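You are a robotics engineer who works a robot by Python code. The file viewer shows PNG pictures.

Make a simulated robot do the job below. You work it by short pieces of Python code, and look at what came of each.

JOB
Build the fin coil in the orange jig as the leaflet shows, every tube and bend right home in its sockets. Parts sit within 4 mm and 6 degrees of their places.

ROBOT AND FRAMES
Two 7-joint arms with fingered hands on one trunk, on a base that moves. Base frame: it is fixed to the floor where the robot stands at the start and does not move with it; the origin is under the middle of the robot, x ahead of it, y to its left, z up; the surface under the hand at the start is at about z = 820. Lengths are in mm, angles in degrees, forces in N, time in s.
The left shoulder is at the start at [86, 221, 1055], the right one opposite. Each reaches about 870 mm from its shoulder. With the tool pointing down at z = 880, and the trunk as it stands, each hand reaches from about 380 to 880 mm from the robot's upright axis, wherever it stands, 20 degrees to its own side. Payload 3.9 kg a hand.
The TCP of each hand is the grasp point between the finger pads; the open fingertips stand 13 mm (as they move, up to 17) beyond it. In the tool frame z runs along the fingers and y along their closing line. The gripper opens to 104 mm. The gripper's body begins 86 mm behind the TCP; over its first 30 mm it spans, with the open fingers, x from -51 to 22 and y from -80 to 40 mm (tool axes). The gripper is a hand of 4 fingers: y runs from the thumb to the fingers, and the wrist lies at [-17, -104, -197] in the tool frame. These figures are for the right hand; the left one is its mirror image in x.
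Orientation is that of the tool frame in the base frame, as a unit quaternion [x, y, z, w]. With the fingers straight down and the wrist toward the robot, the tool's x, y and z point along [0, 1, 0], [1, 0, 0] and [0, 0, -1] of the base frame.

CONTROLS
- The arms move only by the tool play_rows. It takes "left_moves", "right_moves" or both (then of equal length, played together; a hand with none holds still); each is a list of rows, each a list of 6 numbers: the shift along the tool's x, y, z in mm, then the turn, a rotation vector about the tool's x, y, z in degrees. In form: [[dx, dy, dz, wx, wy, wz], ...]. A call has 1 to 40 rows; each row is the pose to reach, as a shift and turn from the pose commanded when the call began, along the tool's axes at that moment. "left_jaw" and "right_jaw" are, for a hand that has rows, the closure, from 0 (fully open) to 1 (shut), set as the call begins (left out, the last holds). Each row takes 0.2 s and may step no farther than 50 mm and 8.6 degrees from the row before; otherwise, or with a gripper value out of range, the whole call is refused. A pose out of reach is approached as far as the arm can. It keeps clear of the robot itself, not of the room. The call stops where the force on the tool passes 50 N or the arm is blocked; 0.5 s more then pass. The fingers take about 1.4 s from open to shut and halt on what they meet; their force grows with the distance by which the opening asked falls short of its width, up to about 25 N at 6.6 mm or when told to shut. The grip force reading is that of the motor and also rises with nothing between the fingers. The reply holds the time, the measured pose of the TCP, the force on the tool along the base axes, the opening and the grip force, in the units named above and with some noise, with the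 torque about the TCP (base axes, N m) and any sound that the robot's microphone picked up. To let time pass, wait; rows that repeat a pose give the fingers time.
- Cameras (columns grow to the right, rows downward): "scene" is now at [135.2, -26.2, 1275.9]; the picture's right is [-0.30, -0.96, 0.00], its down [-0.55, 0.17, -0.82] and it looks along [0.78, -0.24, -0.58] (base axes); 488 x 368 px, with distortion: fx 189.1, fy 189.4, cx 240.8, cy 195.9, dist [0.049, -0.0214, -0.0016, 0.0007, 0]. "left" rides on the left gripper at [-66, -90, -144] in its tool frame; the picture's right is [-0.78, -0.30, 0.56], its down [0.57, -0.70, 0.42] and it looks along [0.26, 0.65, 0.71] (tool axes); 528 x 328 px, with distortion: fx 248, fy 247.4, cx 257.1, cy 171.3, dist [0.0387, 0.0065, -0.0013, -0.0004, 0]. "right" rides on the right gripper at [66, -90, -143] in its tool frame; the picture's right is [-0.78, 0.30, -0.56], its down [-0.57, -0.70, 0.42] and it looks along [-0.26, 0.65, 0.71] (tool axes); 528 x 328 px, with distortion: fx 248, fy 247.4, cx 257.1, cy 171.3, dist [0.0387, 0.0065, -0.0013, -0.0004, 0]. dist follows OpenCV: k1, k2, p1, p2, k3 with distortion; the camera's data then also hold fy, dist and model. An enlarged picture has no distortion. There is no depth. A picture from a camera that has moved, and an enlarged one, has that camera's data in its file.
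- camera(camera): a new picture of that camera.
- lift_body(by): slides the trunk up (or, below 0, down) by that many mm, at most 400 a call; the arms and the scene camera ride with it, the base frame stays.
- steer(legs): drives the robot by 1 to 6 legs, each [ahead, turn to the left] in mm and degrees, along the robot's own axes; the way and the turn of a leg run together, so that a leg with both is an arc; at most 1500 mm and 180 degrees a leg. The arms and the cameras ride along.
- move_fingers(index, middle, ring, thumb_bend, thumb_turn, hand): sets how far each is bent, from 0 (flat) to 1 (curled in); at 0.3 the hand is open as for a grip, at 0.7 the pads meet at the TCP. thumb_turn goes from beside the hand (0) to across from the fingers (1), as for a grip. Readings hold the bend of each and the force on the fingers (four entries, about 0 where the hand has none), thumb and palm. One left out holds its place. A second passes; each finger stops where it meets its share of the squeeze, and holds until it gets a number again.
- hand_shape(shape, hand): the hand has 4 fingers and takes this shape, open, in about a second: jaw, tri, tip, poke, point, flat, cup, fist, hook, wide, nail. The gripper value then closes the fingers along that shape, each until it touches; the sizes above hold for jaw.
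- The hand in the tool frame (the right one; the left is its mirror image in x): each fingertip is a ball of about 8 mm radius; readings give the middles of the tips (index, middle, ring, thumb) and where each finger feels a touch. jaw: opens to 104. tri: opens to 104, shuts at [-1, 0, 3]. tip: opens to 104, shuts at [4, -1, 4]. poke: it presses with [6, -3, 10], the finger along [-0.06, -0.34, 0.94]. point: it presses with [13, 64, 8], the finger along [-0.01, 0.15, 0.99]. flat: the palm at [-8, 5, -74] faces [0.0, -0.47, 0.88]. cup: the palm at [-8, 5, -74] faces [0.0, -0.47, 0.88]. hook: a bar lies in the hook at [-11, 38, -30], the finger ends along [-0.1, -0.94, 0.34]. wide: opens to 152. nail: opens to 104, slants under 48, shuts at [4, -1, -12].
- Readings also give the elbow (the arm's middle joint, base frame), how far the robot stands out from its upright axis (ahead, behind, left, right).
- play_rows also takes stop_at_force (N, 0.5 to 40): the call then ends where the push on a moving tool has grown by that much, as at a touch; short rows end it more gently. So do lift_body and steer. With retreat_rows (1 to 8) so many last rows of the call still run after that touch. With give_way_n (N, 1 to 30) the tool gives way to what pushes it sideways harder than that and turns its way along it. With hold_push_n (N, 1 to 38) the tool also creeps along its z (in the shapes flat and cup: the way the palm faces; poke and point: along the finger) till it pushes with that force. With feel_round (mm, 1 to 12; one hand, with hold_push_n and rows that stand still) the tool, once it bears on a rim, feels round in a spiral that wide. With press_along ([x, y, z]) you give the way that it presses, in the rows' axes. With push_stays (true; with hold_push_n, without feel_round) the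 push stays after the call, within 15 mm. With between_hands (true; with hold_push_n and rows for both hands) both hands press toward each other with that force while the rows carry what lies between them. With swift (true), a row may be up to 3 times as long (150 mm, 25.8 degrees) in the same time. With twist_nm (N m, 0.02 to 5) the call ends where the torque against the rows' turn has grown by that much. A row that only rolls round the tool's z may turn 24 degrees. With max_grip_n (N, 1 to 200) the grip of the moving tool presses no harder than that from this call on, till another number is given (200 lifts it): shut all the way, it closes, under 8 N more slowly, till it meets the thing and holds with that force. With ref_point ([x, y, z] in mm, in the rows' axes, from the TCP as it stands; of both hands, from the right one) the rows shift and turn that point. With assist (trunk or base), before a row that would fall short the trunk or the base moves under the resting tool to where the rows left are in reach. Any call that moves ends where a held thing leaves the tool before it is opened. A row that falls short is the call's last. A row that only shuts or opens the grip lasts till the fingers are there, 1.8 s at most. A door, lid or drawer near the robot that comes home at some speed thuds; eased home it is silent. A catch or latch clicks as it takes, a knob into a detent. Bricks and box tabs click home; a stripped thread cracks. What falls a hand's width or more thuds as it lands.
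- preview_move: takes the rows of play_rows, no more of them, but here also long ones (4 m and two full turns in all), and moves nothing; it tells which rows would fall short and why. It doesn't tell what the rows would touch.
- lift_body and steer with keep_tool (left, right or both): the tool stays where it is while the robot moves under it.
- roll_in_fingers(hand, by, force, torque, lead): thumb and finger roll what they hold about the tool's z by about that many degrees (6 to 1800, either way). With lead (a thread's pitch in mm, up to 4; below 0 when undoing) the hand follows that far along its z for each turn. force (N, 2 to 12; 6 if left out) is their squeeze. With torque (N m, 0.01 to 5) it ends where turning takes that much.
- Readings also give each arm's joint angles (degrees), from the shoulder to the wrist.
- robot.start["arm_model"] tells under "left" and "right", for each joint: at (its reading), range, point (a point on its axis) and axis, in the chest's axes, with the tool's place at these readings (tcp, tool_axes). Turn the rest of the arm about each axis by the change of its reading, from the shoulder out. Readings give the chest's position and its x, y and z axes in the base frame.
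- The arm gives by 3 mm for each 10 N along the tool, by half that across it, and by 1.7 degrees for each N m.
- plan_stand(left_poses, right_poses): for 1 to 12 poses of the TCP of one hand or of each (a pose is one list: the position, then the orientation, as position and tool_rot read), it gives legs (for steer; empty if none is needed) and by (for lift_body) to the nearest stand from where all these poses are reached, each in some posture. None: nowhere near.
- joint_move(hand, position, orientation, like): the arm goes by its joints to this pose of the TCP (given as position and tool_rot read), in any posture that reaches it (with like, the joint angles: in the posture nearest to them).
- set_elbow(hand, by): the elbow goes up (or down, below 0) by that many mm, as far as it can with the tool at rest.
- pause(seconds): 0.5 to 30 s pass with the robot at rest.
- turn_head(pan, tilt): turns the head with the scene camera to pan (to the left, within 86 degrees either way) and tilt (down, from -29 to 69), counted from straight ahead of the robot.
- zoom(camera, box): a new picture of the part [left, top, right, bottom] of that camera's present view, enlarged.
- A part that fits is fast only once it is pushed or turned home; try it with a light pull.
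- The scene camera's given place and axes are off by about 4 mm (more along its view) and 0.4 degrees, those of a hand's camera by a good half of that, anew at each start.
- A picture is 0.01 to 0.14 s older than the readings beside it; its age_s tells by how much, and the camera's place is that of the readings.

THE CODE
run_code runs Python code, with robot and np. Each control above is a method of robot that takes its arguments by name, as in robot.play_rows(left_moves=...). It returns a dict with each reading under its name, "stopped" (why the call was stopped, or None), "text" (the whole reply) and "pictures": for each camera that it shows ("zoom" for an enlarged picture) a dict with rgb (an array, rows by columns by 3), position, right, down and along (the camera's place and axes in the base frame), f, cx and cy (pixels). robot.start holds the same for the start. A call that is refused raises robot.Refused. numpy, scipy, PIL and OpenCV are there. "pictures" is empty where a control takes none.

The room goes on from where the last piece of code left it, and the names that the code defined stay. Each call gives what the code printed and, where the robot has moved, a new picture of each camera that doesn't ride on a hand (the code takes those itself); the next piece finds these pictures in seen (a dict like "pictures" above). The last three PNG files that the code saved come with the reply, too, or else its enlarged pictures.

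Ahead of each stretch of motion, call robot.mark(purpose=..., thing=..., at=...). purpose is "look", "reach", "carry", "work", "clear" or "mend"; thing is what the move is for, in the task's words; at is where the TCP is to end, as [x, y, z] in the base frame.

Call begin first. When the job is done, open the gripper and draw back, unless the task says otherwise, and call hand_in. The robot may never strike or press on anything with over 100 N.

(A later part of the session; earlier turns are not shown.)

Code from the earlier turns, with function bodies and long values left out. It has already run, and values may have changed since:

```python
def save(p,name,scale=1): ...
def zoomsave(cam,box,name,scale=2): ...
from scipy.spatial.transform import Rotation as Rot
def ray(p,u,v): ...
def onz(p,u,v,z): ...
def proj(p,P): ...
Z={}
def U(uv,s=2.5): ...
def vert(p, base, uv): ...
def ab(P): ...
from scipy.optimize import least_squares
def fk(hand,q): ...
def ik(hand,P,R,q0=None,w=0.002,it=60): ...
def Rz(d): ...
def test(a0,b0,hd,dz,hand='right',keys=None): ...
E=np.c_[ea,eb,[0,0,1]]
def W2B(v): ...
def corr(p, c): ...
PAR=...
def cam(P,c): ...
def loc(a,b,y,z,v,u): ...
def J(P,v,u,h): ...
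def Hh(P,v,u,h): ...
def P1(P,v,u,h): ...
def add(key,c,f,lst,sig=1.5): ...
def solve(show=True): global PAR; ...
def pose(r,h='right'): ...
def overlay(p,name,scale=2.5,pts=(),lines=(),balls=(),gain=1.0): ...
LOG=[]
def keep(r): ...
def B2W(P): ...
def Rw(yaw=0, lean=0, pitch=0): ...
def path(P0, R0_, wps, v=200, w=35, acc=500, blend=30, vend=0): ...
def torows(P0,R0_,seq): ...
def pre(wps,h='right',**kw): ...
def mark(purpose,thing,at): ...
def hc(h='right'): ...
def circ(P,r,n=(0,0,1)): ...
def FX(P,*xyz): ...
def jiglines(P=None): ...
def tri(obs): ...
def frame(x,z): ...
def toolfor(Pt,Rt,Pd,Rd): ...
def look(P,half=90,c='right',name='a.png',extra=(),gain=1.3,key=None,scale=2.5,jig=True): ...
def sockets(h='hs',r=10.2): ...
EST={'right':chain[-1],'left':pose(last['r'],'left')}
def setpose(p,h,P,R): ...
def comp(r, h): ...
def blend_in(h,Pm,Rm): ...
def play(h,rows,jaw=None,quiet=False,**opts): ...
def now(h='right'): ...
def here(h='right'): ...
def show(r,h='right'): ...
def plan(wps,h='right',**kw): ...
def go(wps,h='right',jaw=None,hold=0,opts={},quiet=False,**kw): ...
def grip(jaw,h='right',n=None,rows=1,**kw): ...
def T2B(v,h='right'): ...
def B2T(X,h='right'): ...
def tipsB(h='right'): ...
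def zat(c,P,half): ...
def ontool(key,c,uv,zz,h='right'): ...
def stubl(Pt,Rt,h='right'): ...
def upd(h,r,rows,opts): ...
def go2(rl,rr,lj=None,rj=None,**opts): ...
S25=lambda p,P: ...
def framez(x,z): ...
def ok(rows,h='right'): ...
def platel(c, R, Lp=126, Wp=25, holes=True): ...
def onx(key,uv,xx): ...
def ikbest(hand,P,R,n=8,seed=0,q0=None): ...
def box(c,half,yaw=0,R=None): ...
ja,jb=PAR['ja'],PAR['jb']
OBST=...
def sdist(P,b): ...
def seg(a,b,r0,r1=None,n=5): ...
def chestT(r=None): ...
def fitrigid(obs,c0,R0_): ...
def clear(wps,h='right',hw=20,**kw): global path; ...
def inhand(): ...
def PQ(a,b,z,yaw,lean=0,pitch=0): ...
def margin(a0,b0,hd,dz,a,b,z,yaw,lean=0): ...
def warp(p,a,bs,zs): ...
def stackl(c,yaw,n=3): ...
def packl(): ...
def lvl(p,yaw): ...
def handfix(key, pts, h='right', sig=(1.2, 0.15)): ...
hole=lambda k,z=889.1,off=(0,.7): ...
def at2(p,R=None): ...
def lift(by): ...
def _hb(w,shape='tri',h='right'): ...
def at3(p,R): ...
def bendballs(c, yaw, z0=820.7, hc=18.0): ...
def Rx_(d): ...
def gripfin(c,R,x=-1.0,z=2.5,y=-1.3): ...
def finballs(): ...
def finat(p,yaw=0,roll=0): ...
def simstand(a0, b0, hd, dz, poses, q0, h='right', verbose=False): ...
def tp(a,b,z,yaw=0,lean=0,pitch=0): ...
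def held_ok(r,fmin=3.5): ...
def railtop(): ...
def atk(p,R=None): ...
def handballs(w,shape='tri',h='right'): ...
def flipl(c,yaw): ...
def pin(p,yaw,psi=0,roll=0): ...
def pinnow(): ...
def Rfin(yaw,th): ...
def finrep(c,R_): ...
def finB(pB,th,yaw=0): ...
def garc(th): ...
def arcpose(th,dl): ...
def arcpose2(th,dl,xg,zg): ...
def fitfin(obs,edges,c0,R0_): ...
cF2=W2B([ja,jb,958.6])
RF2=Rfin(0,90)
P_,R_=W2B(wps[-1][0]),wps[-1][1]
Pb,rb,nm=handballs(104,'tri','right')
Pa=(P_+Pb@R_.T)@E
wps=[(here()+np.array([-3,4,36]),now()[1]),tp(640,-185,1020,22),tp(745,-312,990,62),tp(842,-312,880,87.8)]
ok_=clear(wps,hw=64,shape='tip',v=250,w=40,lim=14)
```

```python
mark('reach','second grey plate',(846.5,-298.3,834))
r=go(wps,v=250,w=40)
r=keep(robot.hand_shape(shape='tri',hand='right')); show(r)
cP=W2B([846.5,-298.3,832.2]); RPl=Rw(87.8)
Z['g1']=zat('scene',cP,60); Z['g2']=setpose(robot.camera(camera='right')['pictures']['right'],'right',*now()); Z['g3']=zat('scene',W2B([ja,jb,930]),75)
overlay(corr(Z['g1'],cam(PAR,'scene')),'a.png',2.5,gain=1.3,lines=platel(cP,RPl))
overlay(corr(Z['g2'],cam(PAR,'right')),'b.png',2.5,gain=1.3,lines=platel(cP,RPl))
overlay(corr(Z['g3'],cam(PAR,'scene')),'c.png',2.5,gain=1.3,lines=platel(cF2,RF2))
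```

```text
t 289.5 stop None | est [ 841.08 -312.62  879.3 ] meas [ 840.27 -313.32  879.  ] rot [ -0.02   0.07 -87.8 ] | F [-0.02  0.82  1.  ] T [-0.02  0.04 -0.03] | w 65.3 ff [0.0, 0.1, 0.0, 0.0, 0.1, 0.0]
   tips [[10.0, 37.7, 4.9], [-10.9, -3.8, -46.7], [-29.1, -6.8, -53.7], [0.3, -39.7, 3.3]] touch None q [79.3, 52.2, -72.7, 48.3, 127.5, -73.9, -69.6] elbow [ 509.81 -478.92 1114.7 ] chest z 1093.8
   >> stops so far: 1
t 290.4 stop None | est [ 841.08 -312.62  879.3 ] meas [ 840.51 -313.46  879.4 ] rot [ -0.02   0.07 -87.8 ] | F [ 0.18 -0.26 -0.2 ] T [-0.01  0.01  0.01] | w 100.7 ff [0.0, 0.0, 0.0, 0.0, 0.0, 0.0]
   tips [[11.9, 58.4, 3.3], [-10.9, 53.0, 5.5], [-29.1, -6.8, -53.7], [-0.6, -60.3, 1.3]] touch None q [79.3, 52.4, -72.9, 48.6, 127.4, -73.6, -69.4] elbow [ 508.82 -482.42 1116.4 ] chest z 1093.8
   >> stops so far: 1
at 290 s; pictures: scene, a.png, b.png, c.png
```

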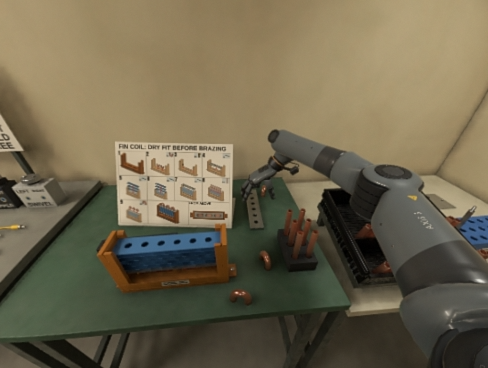

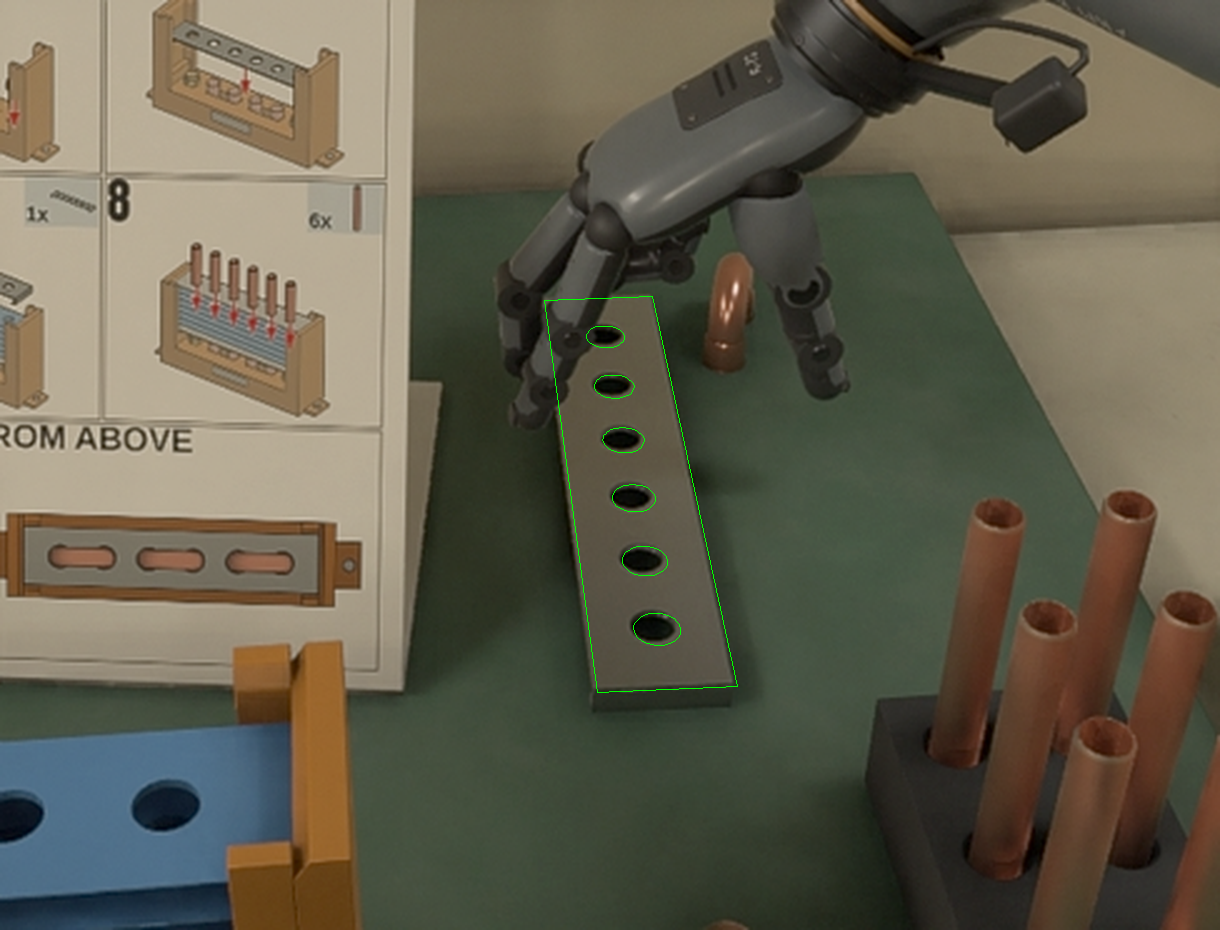

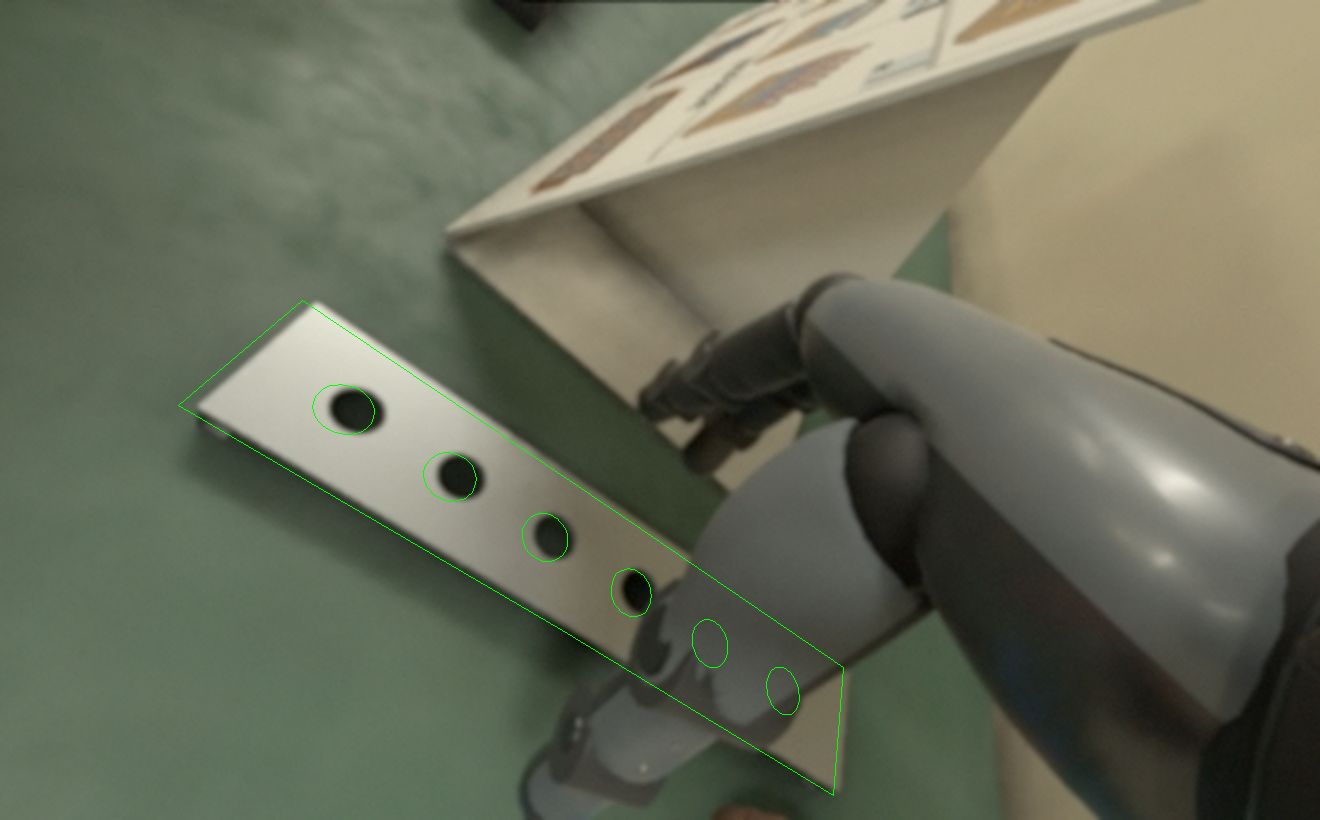

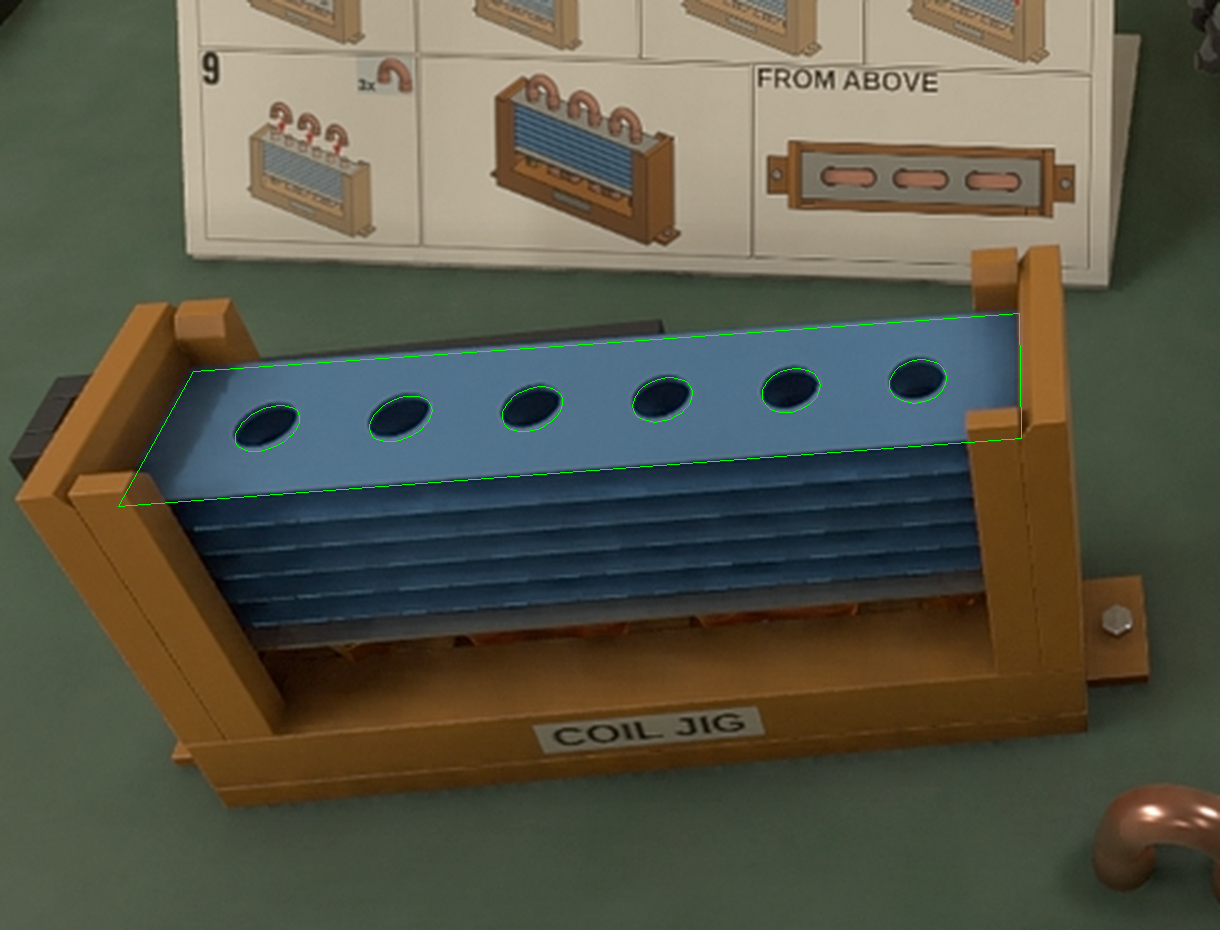

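```python
obs=[('g1','scene',uv,(x,0,0)) for uv,x in (((653.5,627),95),((642.5,559),57),((631.5,496),19),((621,438),-19),((612,384),-57),((603.5,335),-95))]+[('g2','right',uv,pt) for uv,pt in (((356,410),(95,0,0)),((460,477),(57,0,0)),((553,537),(19,0,0)),((636,591),(-19,0,0)),((317,301),(126,25,0)),((196,407),(126,-25,0)),((839,794),(-126,-25,0)))]
c_,R_=fitrigid(obs,cP,RPl); print(B2W(c_),Rot.from_matrix(RPl.T@R_).as_rotvec(degrees=True))
def fitflat(obs,c0,yaw):
    cs={k:corr(Z[k],cam(PAR,c)) for k,c,_,_ in obs}
    def res(x):
        R=Rw(yaw+x[2]); return np.concatenate([(proj(cs[k],c0+W2B([x[0],x[1],0])+R@np.array(pt,float))[0]-U(uv))*2.5 for k,c,uv,pt in obs])
    s=least_squares(res,np.zeros(3)); print('rms',np.sqrt((s.fun**2).mean()),B2W(c0)+[s.x[0],s.x[1],0],yaw+s.x[2]); return c0+W2B([s.x[0],s.x[1],0]),yaw+s.x[2]
fitflat(obs[:6],cP,87.8); fitflat(obs[6:],cP,87.8)
c2,R2=fitrigid(obs[6:],cP,RPl); print(B2W(c2),Rot.from_matrix(RPl.T@R2).as_rotvec(degrees=True))
Z['g4']=zat('right',cP+RPl@np.array([110,0,5]),60); overlay(corr(Z['g4'],cam(PAR,'right')),'a.png',2.5,gain=1.3,lines=platel(c_,R_))
```

```text
rms px 1.4264311746931515
[ 849.04 -296.96  831.86] [-0.78 -0.13  0.33]
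rms 0.31973367993975293 [ 847.97 -297.48  832.2 ] 87.69354414126362
rms 1.1093690315177576 [ 849.23 -296.62  832.2 ] 87.61276311557741
rms px 0.7927047642719397
[ 849.02 -296.28  831.69] [-2.   -0.66  0.44]
at 290 s; pictures: a.png
```

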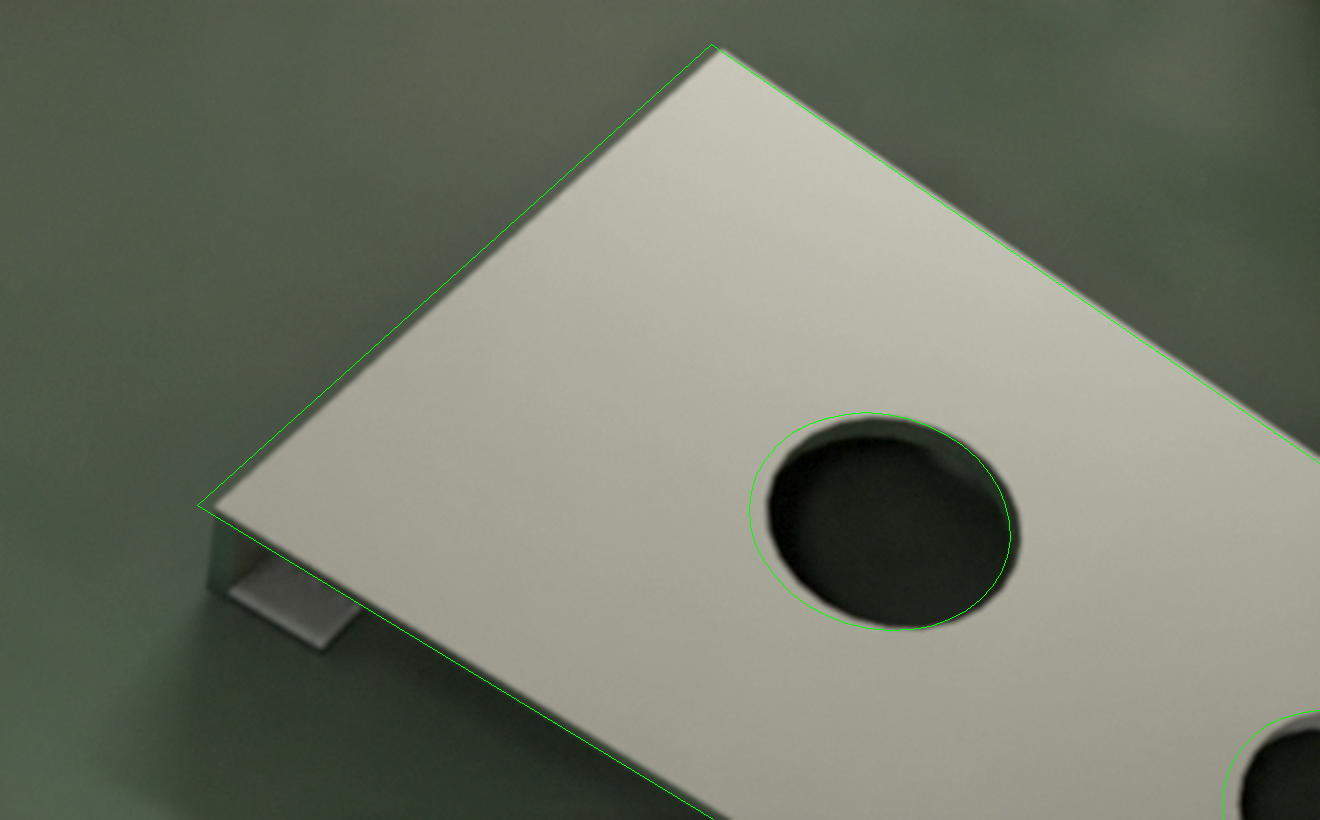

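```python
for i,r in enumerate(LOG):
    if r.get('right_shape')=='tri' and 40<r['right_width']<54 and r.get('right_touch') is not None:
        P,R=pose(r,'right')
        print(i,r['t'],B2W(P).round(1),'w',r['right_width'],'ff',r['right_finger forces'],'tz',[None if t is None else t[2] for t in r['right_touch']],'bz',[t[2] for t in r['right_fingertips']],'F',np.round(r.get('right_mean force',r['right_contact_force']),1),r['stopped'])
```

```text
40 89.5 [509.6 235.2 835.3] w 46.4 ff [2.4, 2.0, 0.0, 0.0, 4.1, 0.0] tz [4.1, 4.1, None, 3.3] bz [4.7, 4.2, -59.9, 2.8] F [0.1 0.1 0.1] None
41 91.2 [509.6 235.8 851.3] w 45.5 ff [2.8, 3.0, 0.0, 0.0, 6.0, 0.1] tz [4.3, 4.5, None, 3.2] bz [3.9, 4.2, -64.0, 2.8] F [ 0.   0.1 -1.8] None
42 95.7 [566.4 -42.2 999.6] w 45.3 ff [2.8, 2.9, 0.0, 0.0, 5.8, 0.1] tz [3.7, 4.4, None, 3.0] bz [3.9, 4.2, -64.0, 2.8] F [-0.8 -0.8 -1.2] None
49 120.9 [ 884.8 -419.2  833.8] w 45.2 ff [1.3, 1.3, 0.0, 0.1, 2.9, 0.0] tz [4.0, 4.8, None, 4.7] bz [4.1, 3.6, -61.2, 3.2] F [ 0.  -0.1  0.6] None
50 123.0 [ 883.8 -418.2  854.5] w 45.9 ff [2.7, 2.6, 0.1, 0.0, 5.0, 0.0] tz [2.9, 5.1, None, 2.9] bz [4.2, 3.6, -63.8, 2.9] F [ 0.   0.3 -0.7] None
51 129.0 [569.4 -40.2 994.2] w 45.7 ff [2.6, 2.8, 0.0, 0.0, 5.5, 0.0] tz [4.7, 3.5, None, 3.8] bz [4.2, 3.6, -63.8, 2.9] F [ 0.2  0.7 -1.6] None
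52 133.3 [569.  -41.8 900.8] w 45.4 ff [2.8, 2.7, 0.0, 0.1, 5.2, 0.0] tz [2.8, 2.5, None, 2.1] bz [4.7, 3.9, -63.8, 3.1] F [1.  0.1 0.6] None
71 167.4 [1021.9 -343.5  838.6] w 46.7 ff [0.7, 0.6, 0.1, 0.1, 1.1, 0.0] tz [1.8, 3.1, None, 2.1] bz [4.4, 4.0, -53.4, 3.4] F [ 0.2  0.6 -0.3] None
75 174.3 [1005.6 -342.9  851. ] w 45.6 ff [2.6, 2.0, 0.0, 0.1, 4.9, 0.1] tz [3.5, 3.9, None, 2.7] bz [4.1, 4.2, -62.4, 3.1] F [-0.2 -0.3  0.2] None
76 175.6 [1007.6 -342.2  864.2] w 45.5 ff [2.7, 2.0, 0.0, 0.1, 4.9, 0.0] tz [3.8, 4.1, None, 3.3] bz [4.1, 4.2, -62.4, 3.1] F [ 0.1 -0.2 -0.6] None
77 178.7 [ 825.9 -353.5 1014.4] w 45.5 ff [2.6, 2.2, 0.0, 0.0, 4.8, 0.0] tz [2.4, 4.2, None, 3.4] bz [4.1, 4.2, -62.4, 3.1] F [ 1.   0.  -1.3] None
78 181.8 [ 824.9 -356.2 1014. ] w 45.5 ff [2.7, 2.1, 0.0, 0.0, 4.8, 0.0] tz [3.1, 4.7, None, 2.5] bz [4.1, 4.2, -62.4, 3.1] F [0.5 0.  0.2] None
79 185.9 [568.3 -30.3 999.3] w 44.4 ff [2.4, 2.4, 0.0, 0.1, 4.7, 0.0] tz [3.5, 3.5, None, 2.9] bz [4.1, 4.2, -63.4, 3.1] F [-0.1 -0.5  0. ] None
80 189.0 [567.7 -29.9 936.8] w 44.9 ff [2.5, 2.7, 0.0, 0.0, 4.9, 0.0] tz [2.1, 2.8, None, 3.1] bz [4.1, 4.2, -63.4, 3.4] F [-0.2 -0.8  0.4] None
84 198.3 [1029.8 -346.4  840.6] w 46.0 ff [2.2, 2.5, 0.0, 0.1, 4.6, 0.0] tz [4.2, 3.7, None, 3.4] bz [3.4, 3.7, -63.3, 2.4] F [-0.  -0.1  0.3] None
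85 199.8 [1029.4 -347.9  856.4] w 46.0 ff [2.1, 2.5, 0.0, 0.0, 4.6, 0.0] tz [4.1, 4.3, None, 3.4] bz [3.4, 4.2, -63.3, 2.4] F [-0.5 -0.6 -0.2] None
86 205.1 [568.3 -41.4 998.3] w 45.5 ff [2.1, 2.3, 0.0, 0.0, 4.4, 0.0] tz [3.6, 3.6, None, 3.5] bz [3.4, 3.5, -63.3, 2.4] F [-0.8  0.3 -1.3] None
87 208.3 [565.1 -39.2 951. ] w 45.8 ff [2.4, 2.6, 0.0, 0.0, 4.6, 0.0] tz [3.2, 3.6, None, 2.8] bz [3.4, 4.4, -63.3, 2.4] F [ 0.3 -0.2  1.9] None
101 235.8 [1032.4 -289.9  833.7] w 45.4 ff [2.7, 2.2, 0.0, 0.0, 4.8, 0.0] tz [4.2, 3.1, None, 3.2] bz [3.4, 2.8, -63.0, 3.4] F [-0.   0.   0.2] None
102 237.3 [1028.8 -290.8  851. ] w 45.4 ff [2.7, 2.1, 0.0, 0.0, 4.8, 0.1] tz [4.7, 3.2, None, 2.6] bz [3.4, 2.8, -63.0, 3.4] F [-0.2 -0.2 -0.7] None
at 290 s; pictures: none, as the robot has not moved
```

```python
cP=W2B([849.2,-296.6,832.2]); RPl=Rw(87.6); OBST['plate2']=(np.array([849.2,-296.6,826.5]),OBST['plate2'][1],OBST['plate2'][2])
tg,Rg=gripfin(cP,RPl,x=-1.5,y=-1.8,z=1.9); print(tg)
wps=[(tg+[0,0,20],Rg),(tg+[0,0,3],Rg)]
print(clear(wps,hw=64,v=100,skip=('plate2',)))
mark('reach','second grey plate',tg)
r=go(wps,jaw=0.40,v=100)
Z['g5']=setpose(robot.camera(camera='right')['pictures']['right'],'right',*now()); overlay(corr(Z['g5'],cam(PAR,'right')),'b.png',2.5,gain=1.3,lines=platel(cP,RPl))
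Z['g6']=zat('scene',cP,25); P,R=now()
overlay(corr(Z['g6'],cam(PAR,'scene')),'a.png',2.5,gain=1.3,lines=platel(cP,RPl),balls=[(P+R@np.array(r['right_fingertips'][i]),8) for i in (0,1,3)])
```

```text
[ 847.78 -294.77  834.12]
4 rows; near: {('table', 'thumb'): (4.6, 3), ('table', 'index'): (5.4, 3), ('table', 'middle'): (5.4, 3)} | end q [ 77.  44. -72.  38. 127. -73. -74.]
True
t 291.7 stop None | est [ 847.46 -295.16  837.02] meas [ 846.25 -295.84  837.2 ] rot [ -0.57   0.54 -87.62] | F [-0.4  0.3 -0.8] T [ 0.01  0.   -0.01] | w 68.1 ff [0.0, 0.0, 0.0, 0.1, 0.1, 0.0]
   tips [[9.7, 38.5, 3.8], [-10.7, 39.6, 4.3], [-29.1, -6.8, -53.7], [0.7, -43.6, 2.9]] touch None q [76.7, 45.4, -71.0, 40.8, 125.5, -72.3, -72.9] elbow [ 514.23 -452.22 1092.4 ] chest z 1093.8
   >> stops so far: 1
at 292 s; pictures: scene, b.png, a.png
```

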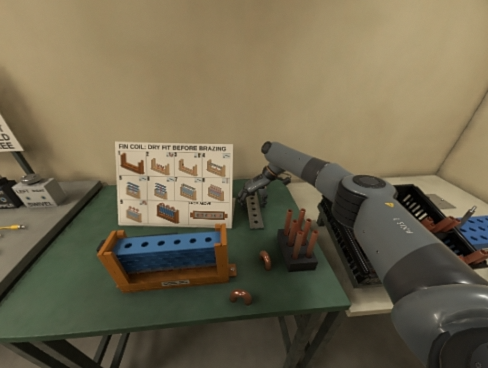

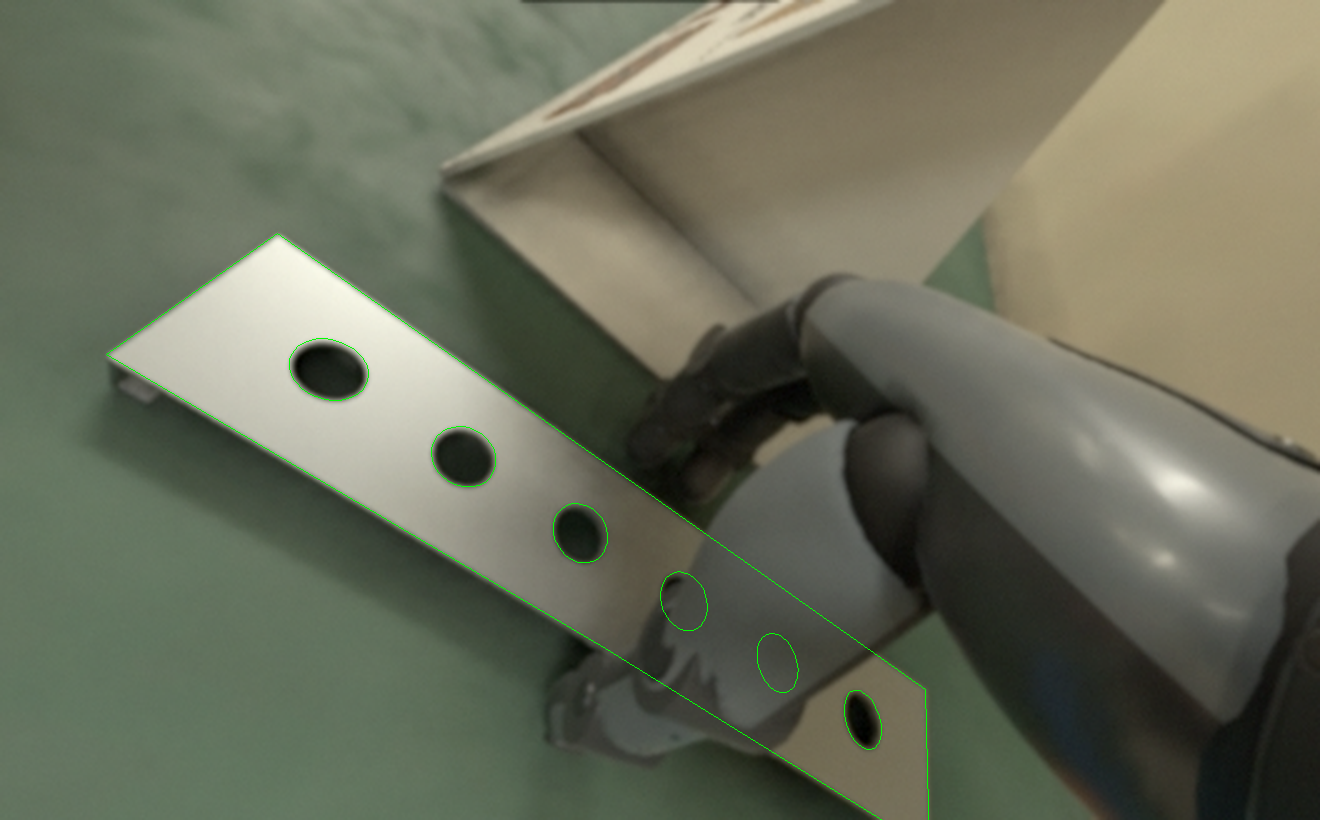

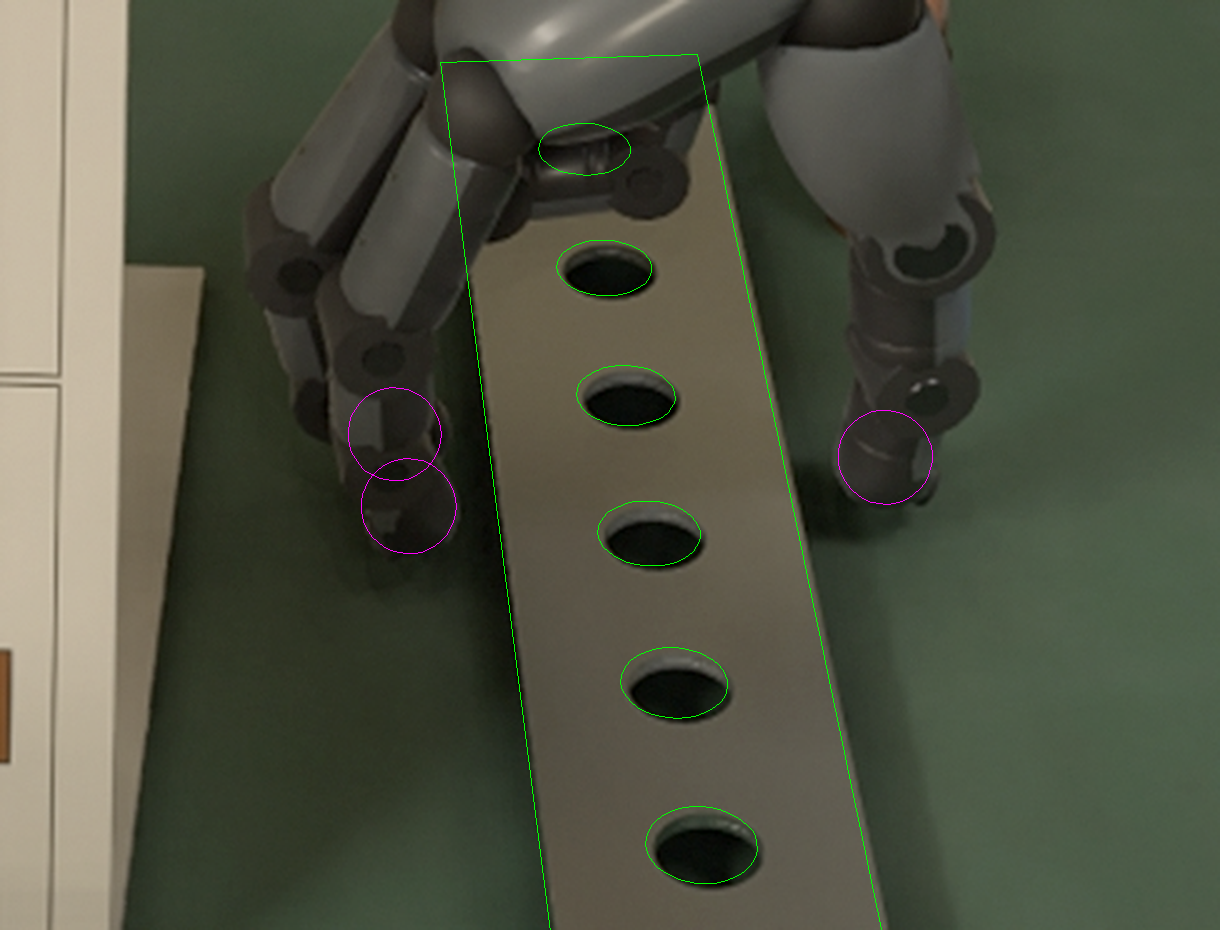

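```python
r=go([(tg,Rg)],v=20,opts=dict(stop_at_force=2.5))
r=grip(0.62,n=6.5,rows=7)
print(held_ok(r,5))
if held_ok(r,5):
    P,R=now(); PtP=R.T@(cP-P); RtP=R.T@RPl; print(PtP)
    mark('carry','second grey plate',here()+[0,0,15])
    r=go([(here()+[0,0,15],EST['right'][1])],v=30,hold=2)
    Z['g7']=setpose(robot.camera(camera='right')['pictures']['right'],'right',*now()); overlay(corr(Z['g7'],cam(PAR,'right')),'b.png',2.5,gain=1.3,lines=platel(*inhand()))
    Z['g8']=zat('scene',inhand()[0],35); P,R=now()
    overlay(corr(Z['g8'],cam(PAR,'scene')),'a.png',2.5,gain=1.3,lines=platel(*inhand()),balls=[(P+R@np.array(r['right_fingertips'][i]),8) for i in (0,1,3)])
```

```text
t 292.4 stop None | est [ 847.26 -295.08  834.35] meas [ 846.03 -295.07  834.2 ] rot [ -0.55   0.53 -87.57] | F [0.83 0.75 0.1 ] T [-0.02 -0.02  0.02] | w 63.1 ff [0.1, 0.0, 0.1, 0.0, 0.0, 0.0]
   tips [[9.7, 38.5, 3.8], [-10.7, 39.6, 4.3], [-29.1, -6.8, -53.7], [1.0, -40.0, 3.0]] touch None q [76.5, 45.2, -70.9, 40.5, 125.4, -72.2, -73.1] elbow [ 516.56 -453.85 1090.  ] chest z 1093.8
   >> stops so far: 1
t 294.4 stop None | est [ 847.1  -295.16  834.4 ] meas [ 846.27 -294.8   834.  ] rot [ -0.49   0.52 -87.61] | F [-0.08  0.11 -0.07] T [-0.02  0.02  0.02] | w 45.9 ff [2.5, 3.6, 0.0, 0.0, 5.7, 0.1]
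   tips [[9.9, 31.0, 4.8], [-10.9, 30.6, 3.9], [-30.0, -4.7, -63.9], [-0.1, -30.6, 3.2]] touch [[10.5, 24.9, 3.6], [-10.6, 25.0, 4.8], None, [0.5, -25.5, 2.4]] q [76.5, 45.0, -70.9, 40.1, 125.4, -72.4, -73.2] elbow [ 516.25 -450.19 1092.1 ] chest z 1093.8
   >> stops so far: 1
True
[-2.16 -1.37  2.18]
t 295.5 stop None | est [ 847.53 -295.38  849.88] meas [ 848.74 -295.45  849.1 ] rot [ -0.49   0.48 -87.59] | F [-0.4  0.1 -1.1] T [-0.02  0.03  0.03] | w 45.5 ff [2.3, 3.2, 0.0, 0.0, 5.6, 0.0]
   tips [[9.9, 31.0, 4.8], [-10.9, 30.6, 3.9], [-30.0, -4.7, -63.9], [0.0, -31.7, 3.1]] touch [[10.0, 24.8, 3.5], [-11.1, 25.7, 3.7], None, [0.3, -24.7, 4.8]] q [77.4, 46.1, -70.5, 41.5, 125.1, -73.1, -71.9] elbow [ 514.34 -453.74 1097.5 ] chest z 1093.8
   >> stops so far: 1
at 296 s; pictures: scene, b.png, a.png
```

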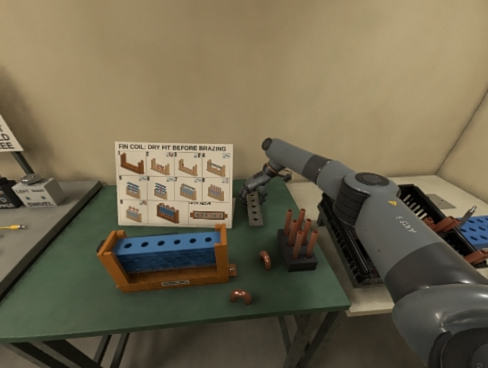

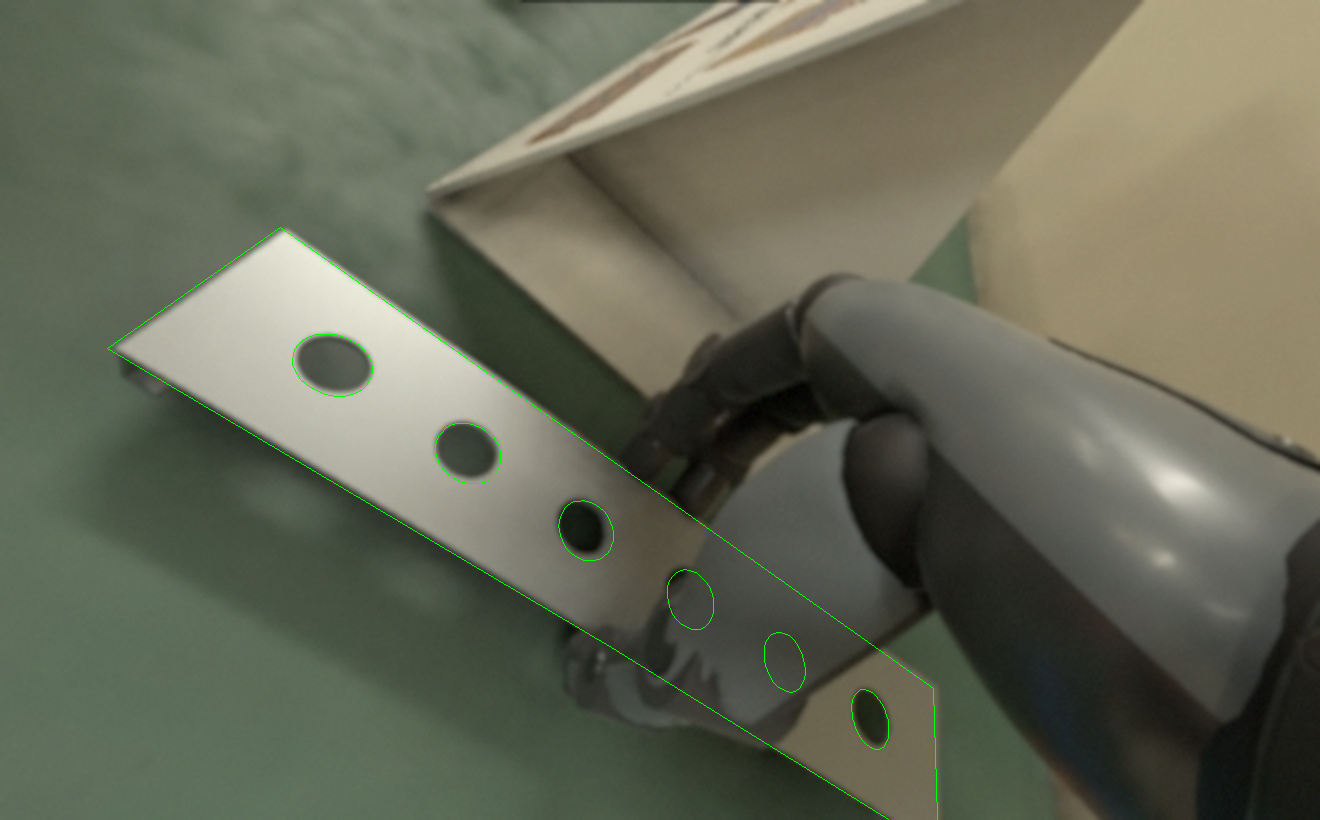

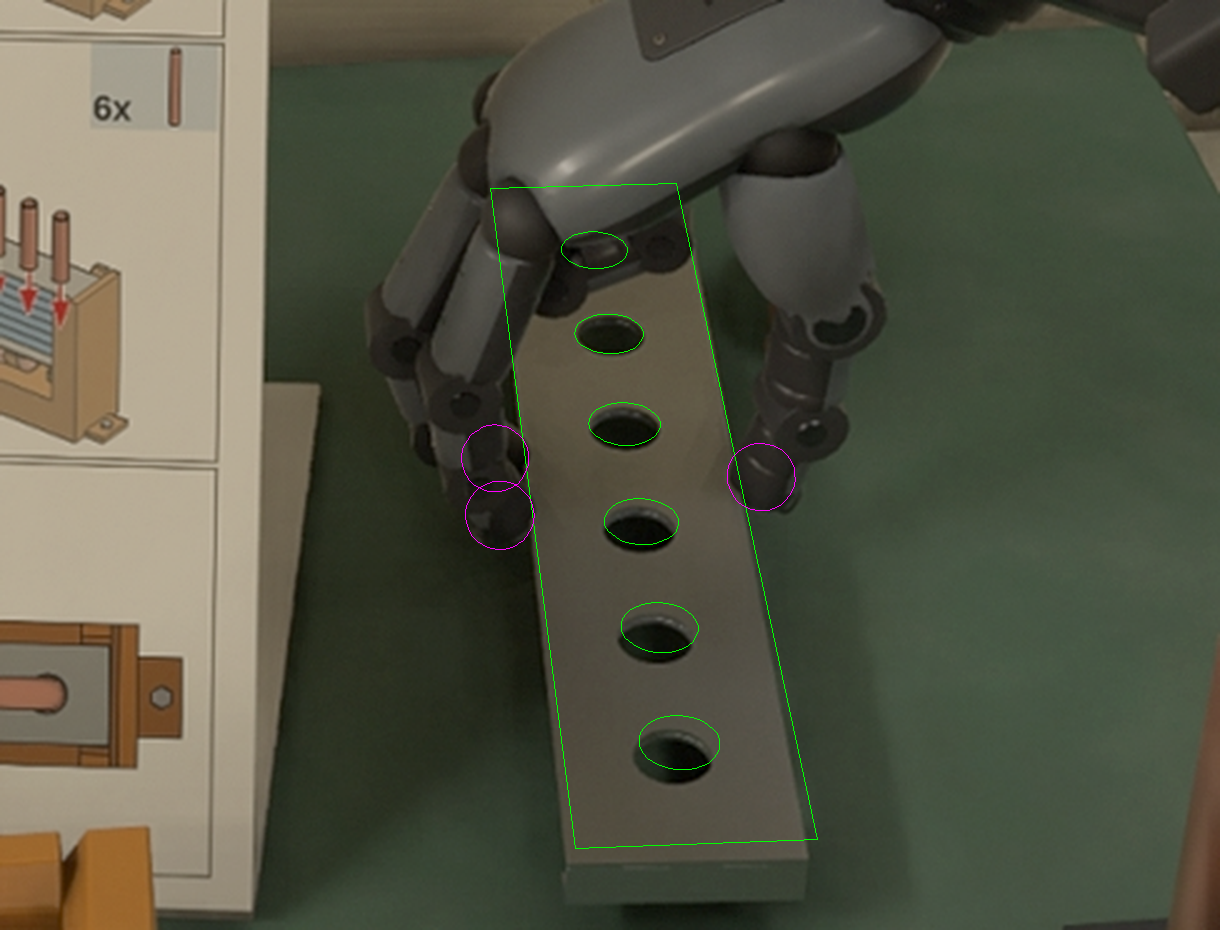

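```python
obs=[('g8','scene',uv,(x,0,0)) for uv,x in (((673,756),95),((655,637),57),((640,528),19),((624,427),-19),((609,335),-57))]+[('g7','right',uv,pt) for uv,pt in (((334,363),(95,0,0)),((467,450),(57,0,0)),((582,527),(19,0,0)),((871,718),(-95,0,0)),((285,230),(126,25,0)),((116,348),(126,-25,0)))]
c_,R_=fitrigid(obs,*inhand()); P,R=now(); print(R.T@(c_-P),Rot.from_matrix(R.T@R_).as_rotvec(degrees=True),Rot.from_matrix(RPl.T@R_).as_rotvec(degrees=True))
PtP=R.T@(c_-P); RtP=R.T@R_
OBST.pop('plate2')
wps=[finat((800,-292,875),80),finat((715,-262,915),52),finat((662,-175,965),18),finat((630,-95,1012),4),finat((ja+3,jb-4,1012),0),finat((ja,jb,998),0)]
print(clear(wps,hw=46,held=finballs(),v=130,w=30,lim=20))
```

```text
rms px 1.2552067230830817
[-1.42 -0.77  3.14] [-0.59 -1.17  0.78] [-1.21 -1.16  0.79]
21 rows; near: {('table', 'held'): (17.2, 0), ('bend3', 'held'): (13.7, 1), ('leaflet', 'index'): (9.2, 3), ('leaflet', 'middle'): (0.3, 3), ('wallR', 'held'): (1.9, 8), ('rail-11', 'held'): (-5.0, 8), ('coil', 'held'): (4.8, 9), ('wallR', 'thumb'): (0.3, 13), ('rail-11', 'thumb'): (0.5, 13), ('coil', 'thumb'): (17.8, 13), ('wallL', 'held'): (8.8, 20), ('rail11', 'held'): (9.0, 20), ('rail1-1', 'held'): (9.0, 20), ('rail-1-1', 'held'): (9.0, 20)} | end q [111.  46. -86. 123.  76. -86. 113.]
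True
at 296 s; pictures: scene
```

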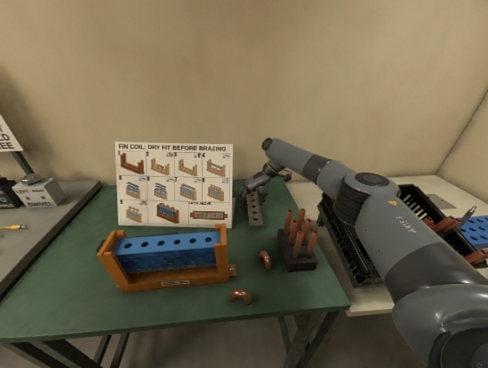

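```python
wps=[finat((825,-304,885),87),finat((765,-312,955),72),finat((700,-262,1008),42),finat((650,-170,1016),17),finat((ja+4,jb-6,1014),0),finat((ja,jb,996),0)]
print(clear(wps,hw=46,held=finballs(),v=130,w=30,lim=25))
```

```text
22 rows; near: {('table', 'held'): (20.6, 0), ('bend3', 'held'): (16.6, 1), ('leaflet', 'index'): (24.7, 2), ('leaflet', 'middle'): (18.2, 3), ('wallR', 'held'): (6.9, 21), ('rail-11', 'held'): (7.1, 21), ('wallL', 'held'): (6.9, 21), ('rail11', 'held'): (7.1, 21), ('rail1-1', 'held'): (7.1, 21), ('rail-1-1', 'held'): (7.1, 21)} | end q [110.  46. -86. 123.  76. -86. 113.]
True
at 296 s; pictures: scene
```

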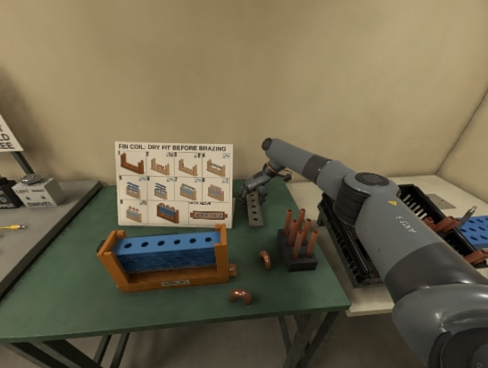

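```python
wps[-1]=finat((ja,jb,998),0)
mark('carry','second grey plate',(ja,jb,973))
r=go(wps,v=120,w=28,acc=250)
Z['h1']=setpose(robot.camera(camera='right')['pictures']['right'],'right',*now()); overlay(corr(Z['h1'],cam(PAR,'right')),'b.png',2.5,gain=1.3,lines=platel(*inhand())+platel(cF2,RF2)[1:]+railtop())
Z['h2']=zat('scene',inhand()[0]-[0,0,20],80)
overlay(corr(Z['h2'],cam(PAR,'scene')),'a.png',2.5,gain=1.3,lines=platel(*inhand())+railtop())
```

```text
t 298.8 stop stopped in row 15 (right hand): the held thing left the tool; the commanded pose is now the measured one | est [ 694.42 -249.97 1011.18] meas [ 694.37 -250.25 1011.5 ] rot [  0.61   1.18 -39.93] | F [-0.45  1.22 -0.4 ] T [-0.01  0.01 -0.02] | w 39.4 ff [0.1, 0.1, 0.0, 0.1, 0.0, 0.1]
   tips [[8.1, 27.2, 4.2], [-10.7, 26.8, 4.6], [-30.1, -7.2, -55.0], [-0.2, -28.1, 2.9]] touch None q [98.4, 88.2, -86.5, 122.6, 91.7, -51.2, 31.6] elbow [ 402.76 -601.16 1213.5 ] chest z 1094.1
   >> heard: thud
   >> stops so far: 1
   >> stopped in row 15 (right hand): the held thing left the tool; the commanded pose is now the measured one
at 299 s; pictures: scene, b.png, a.png
```

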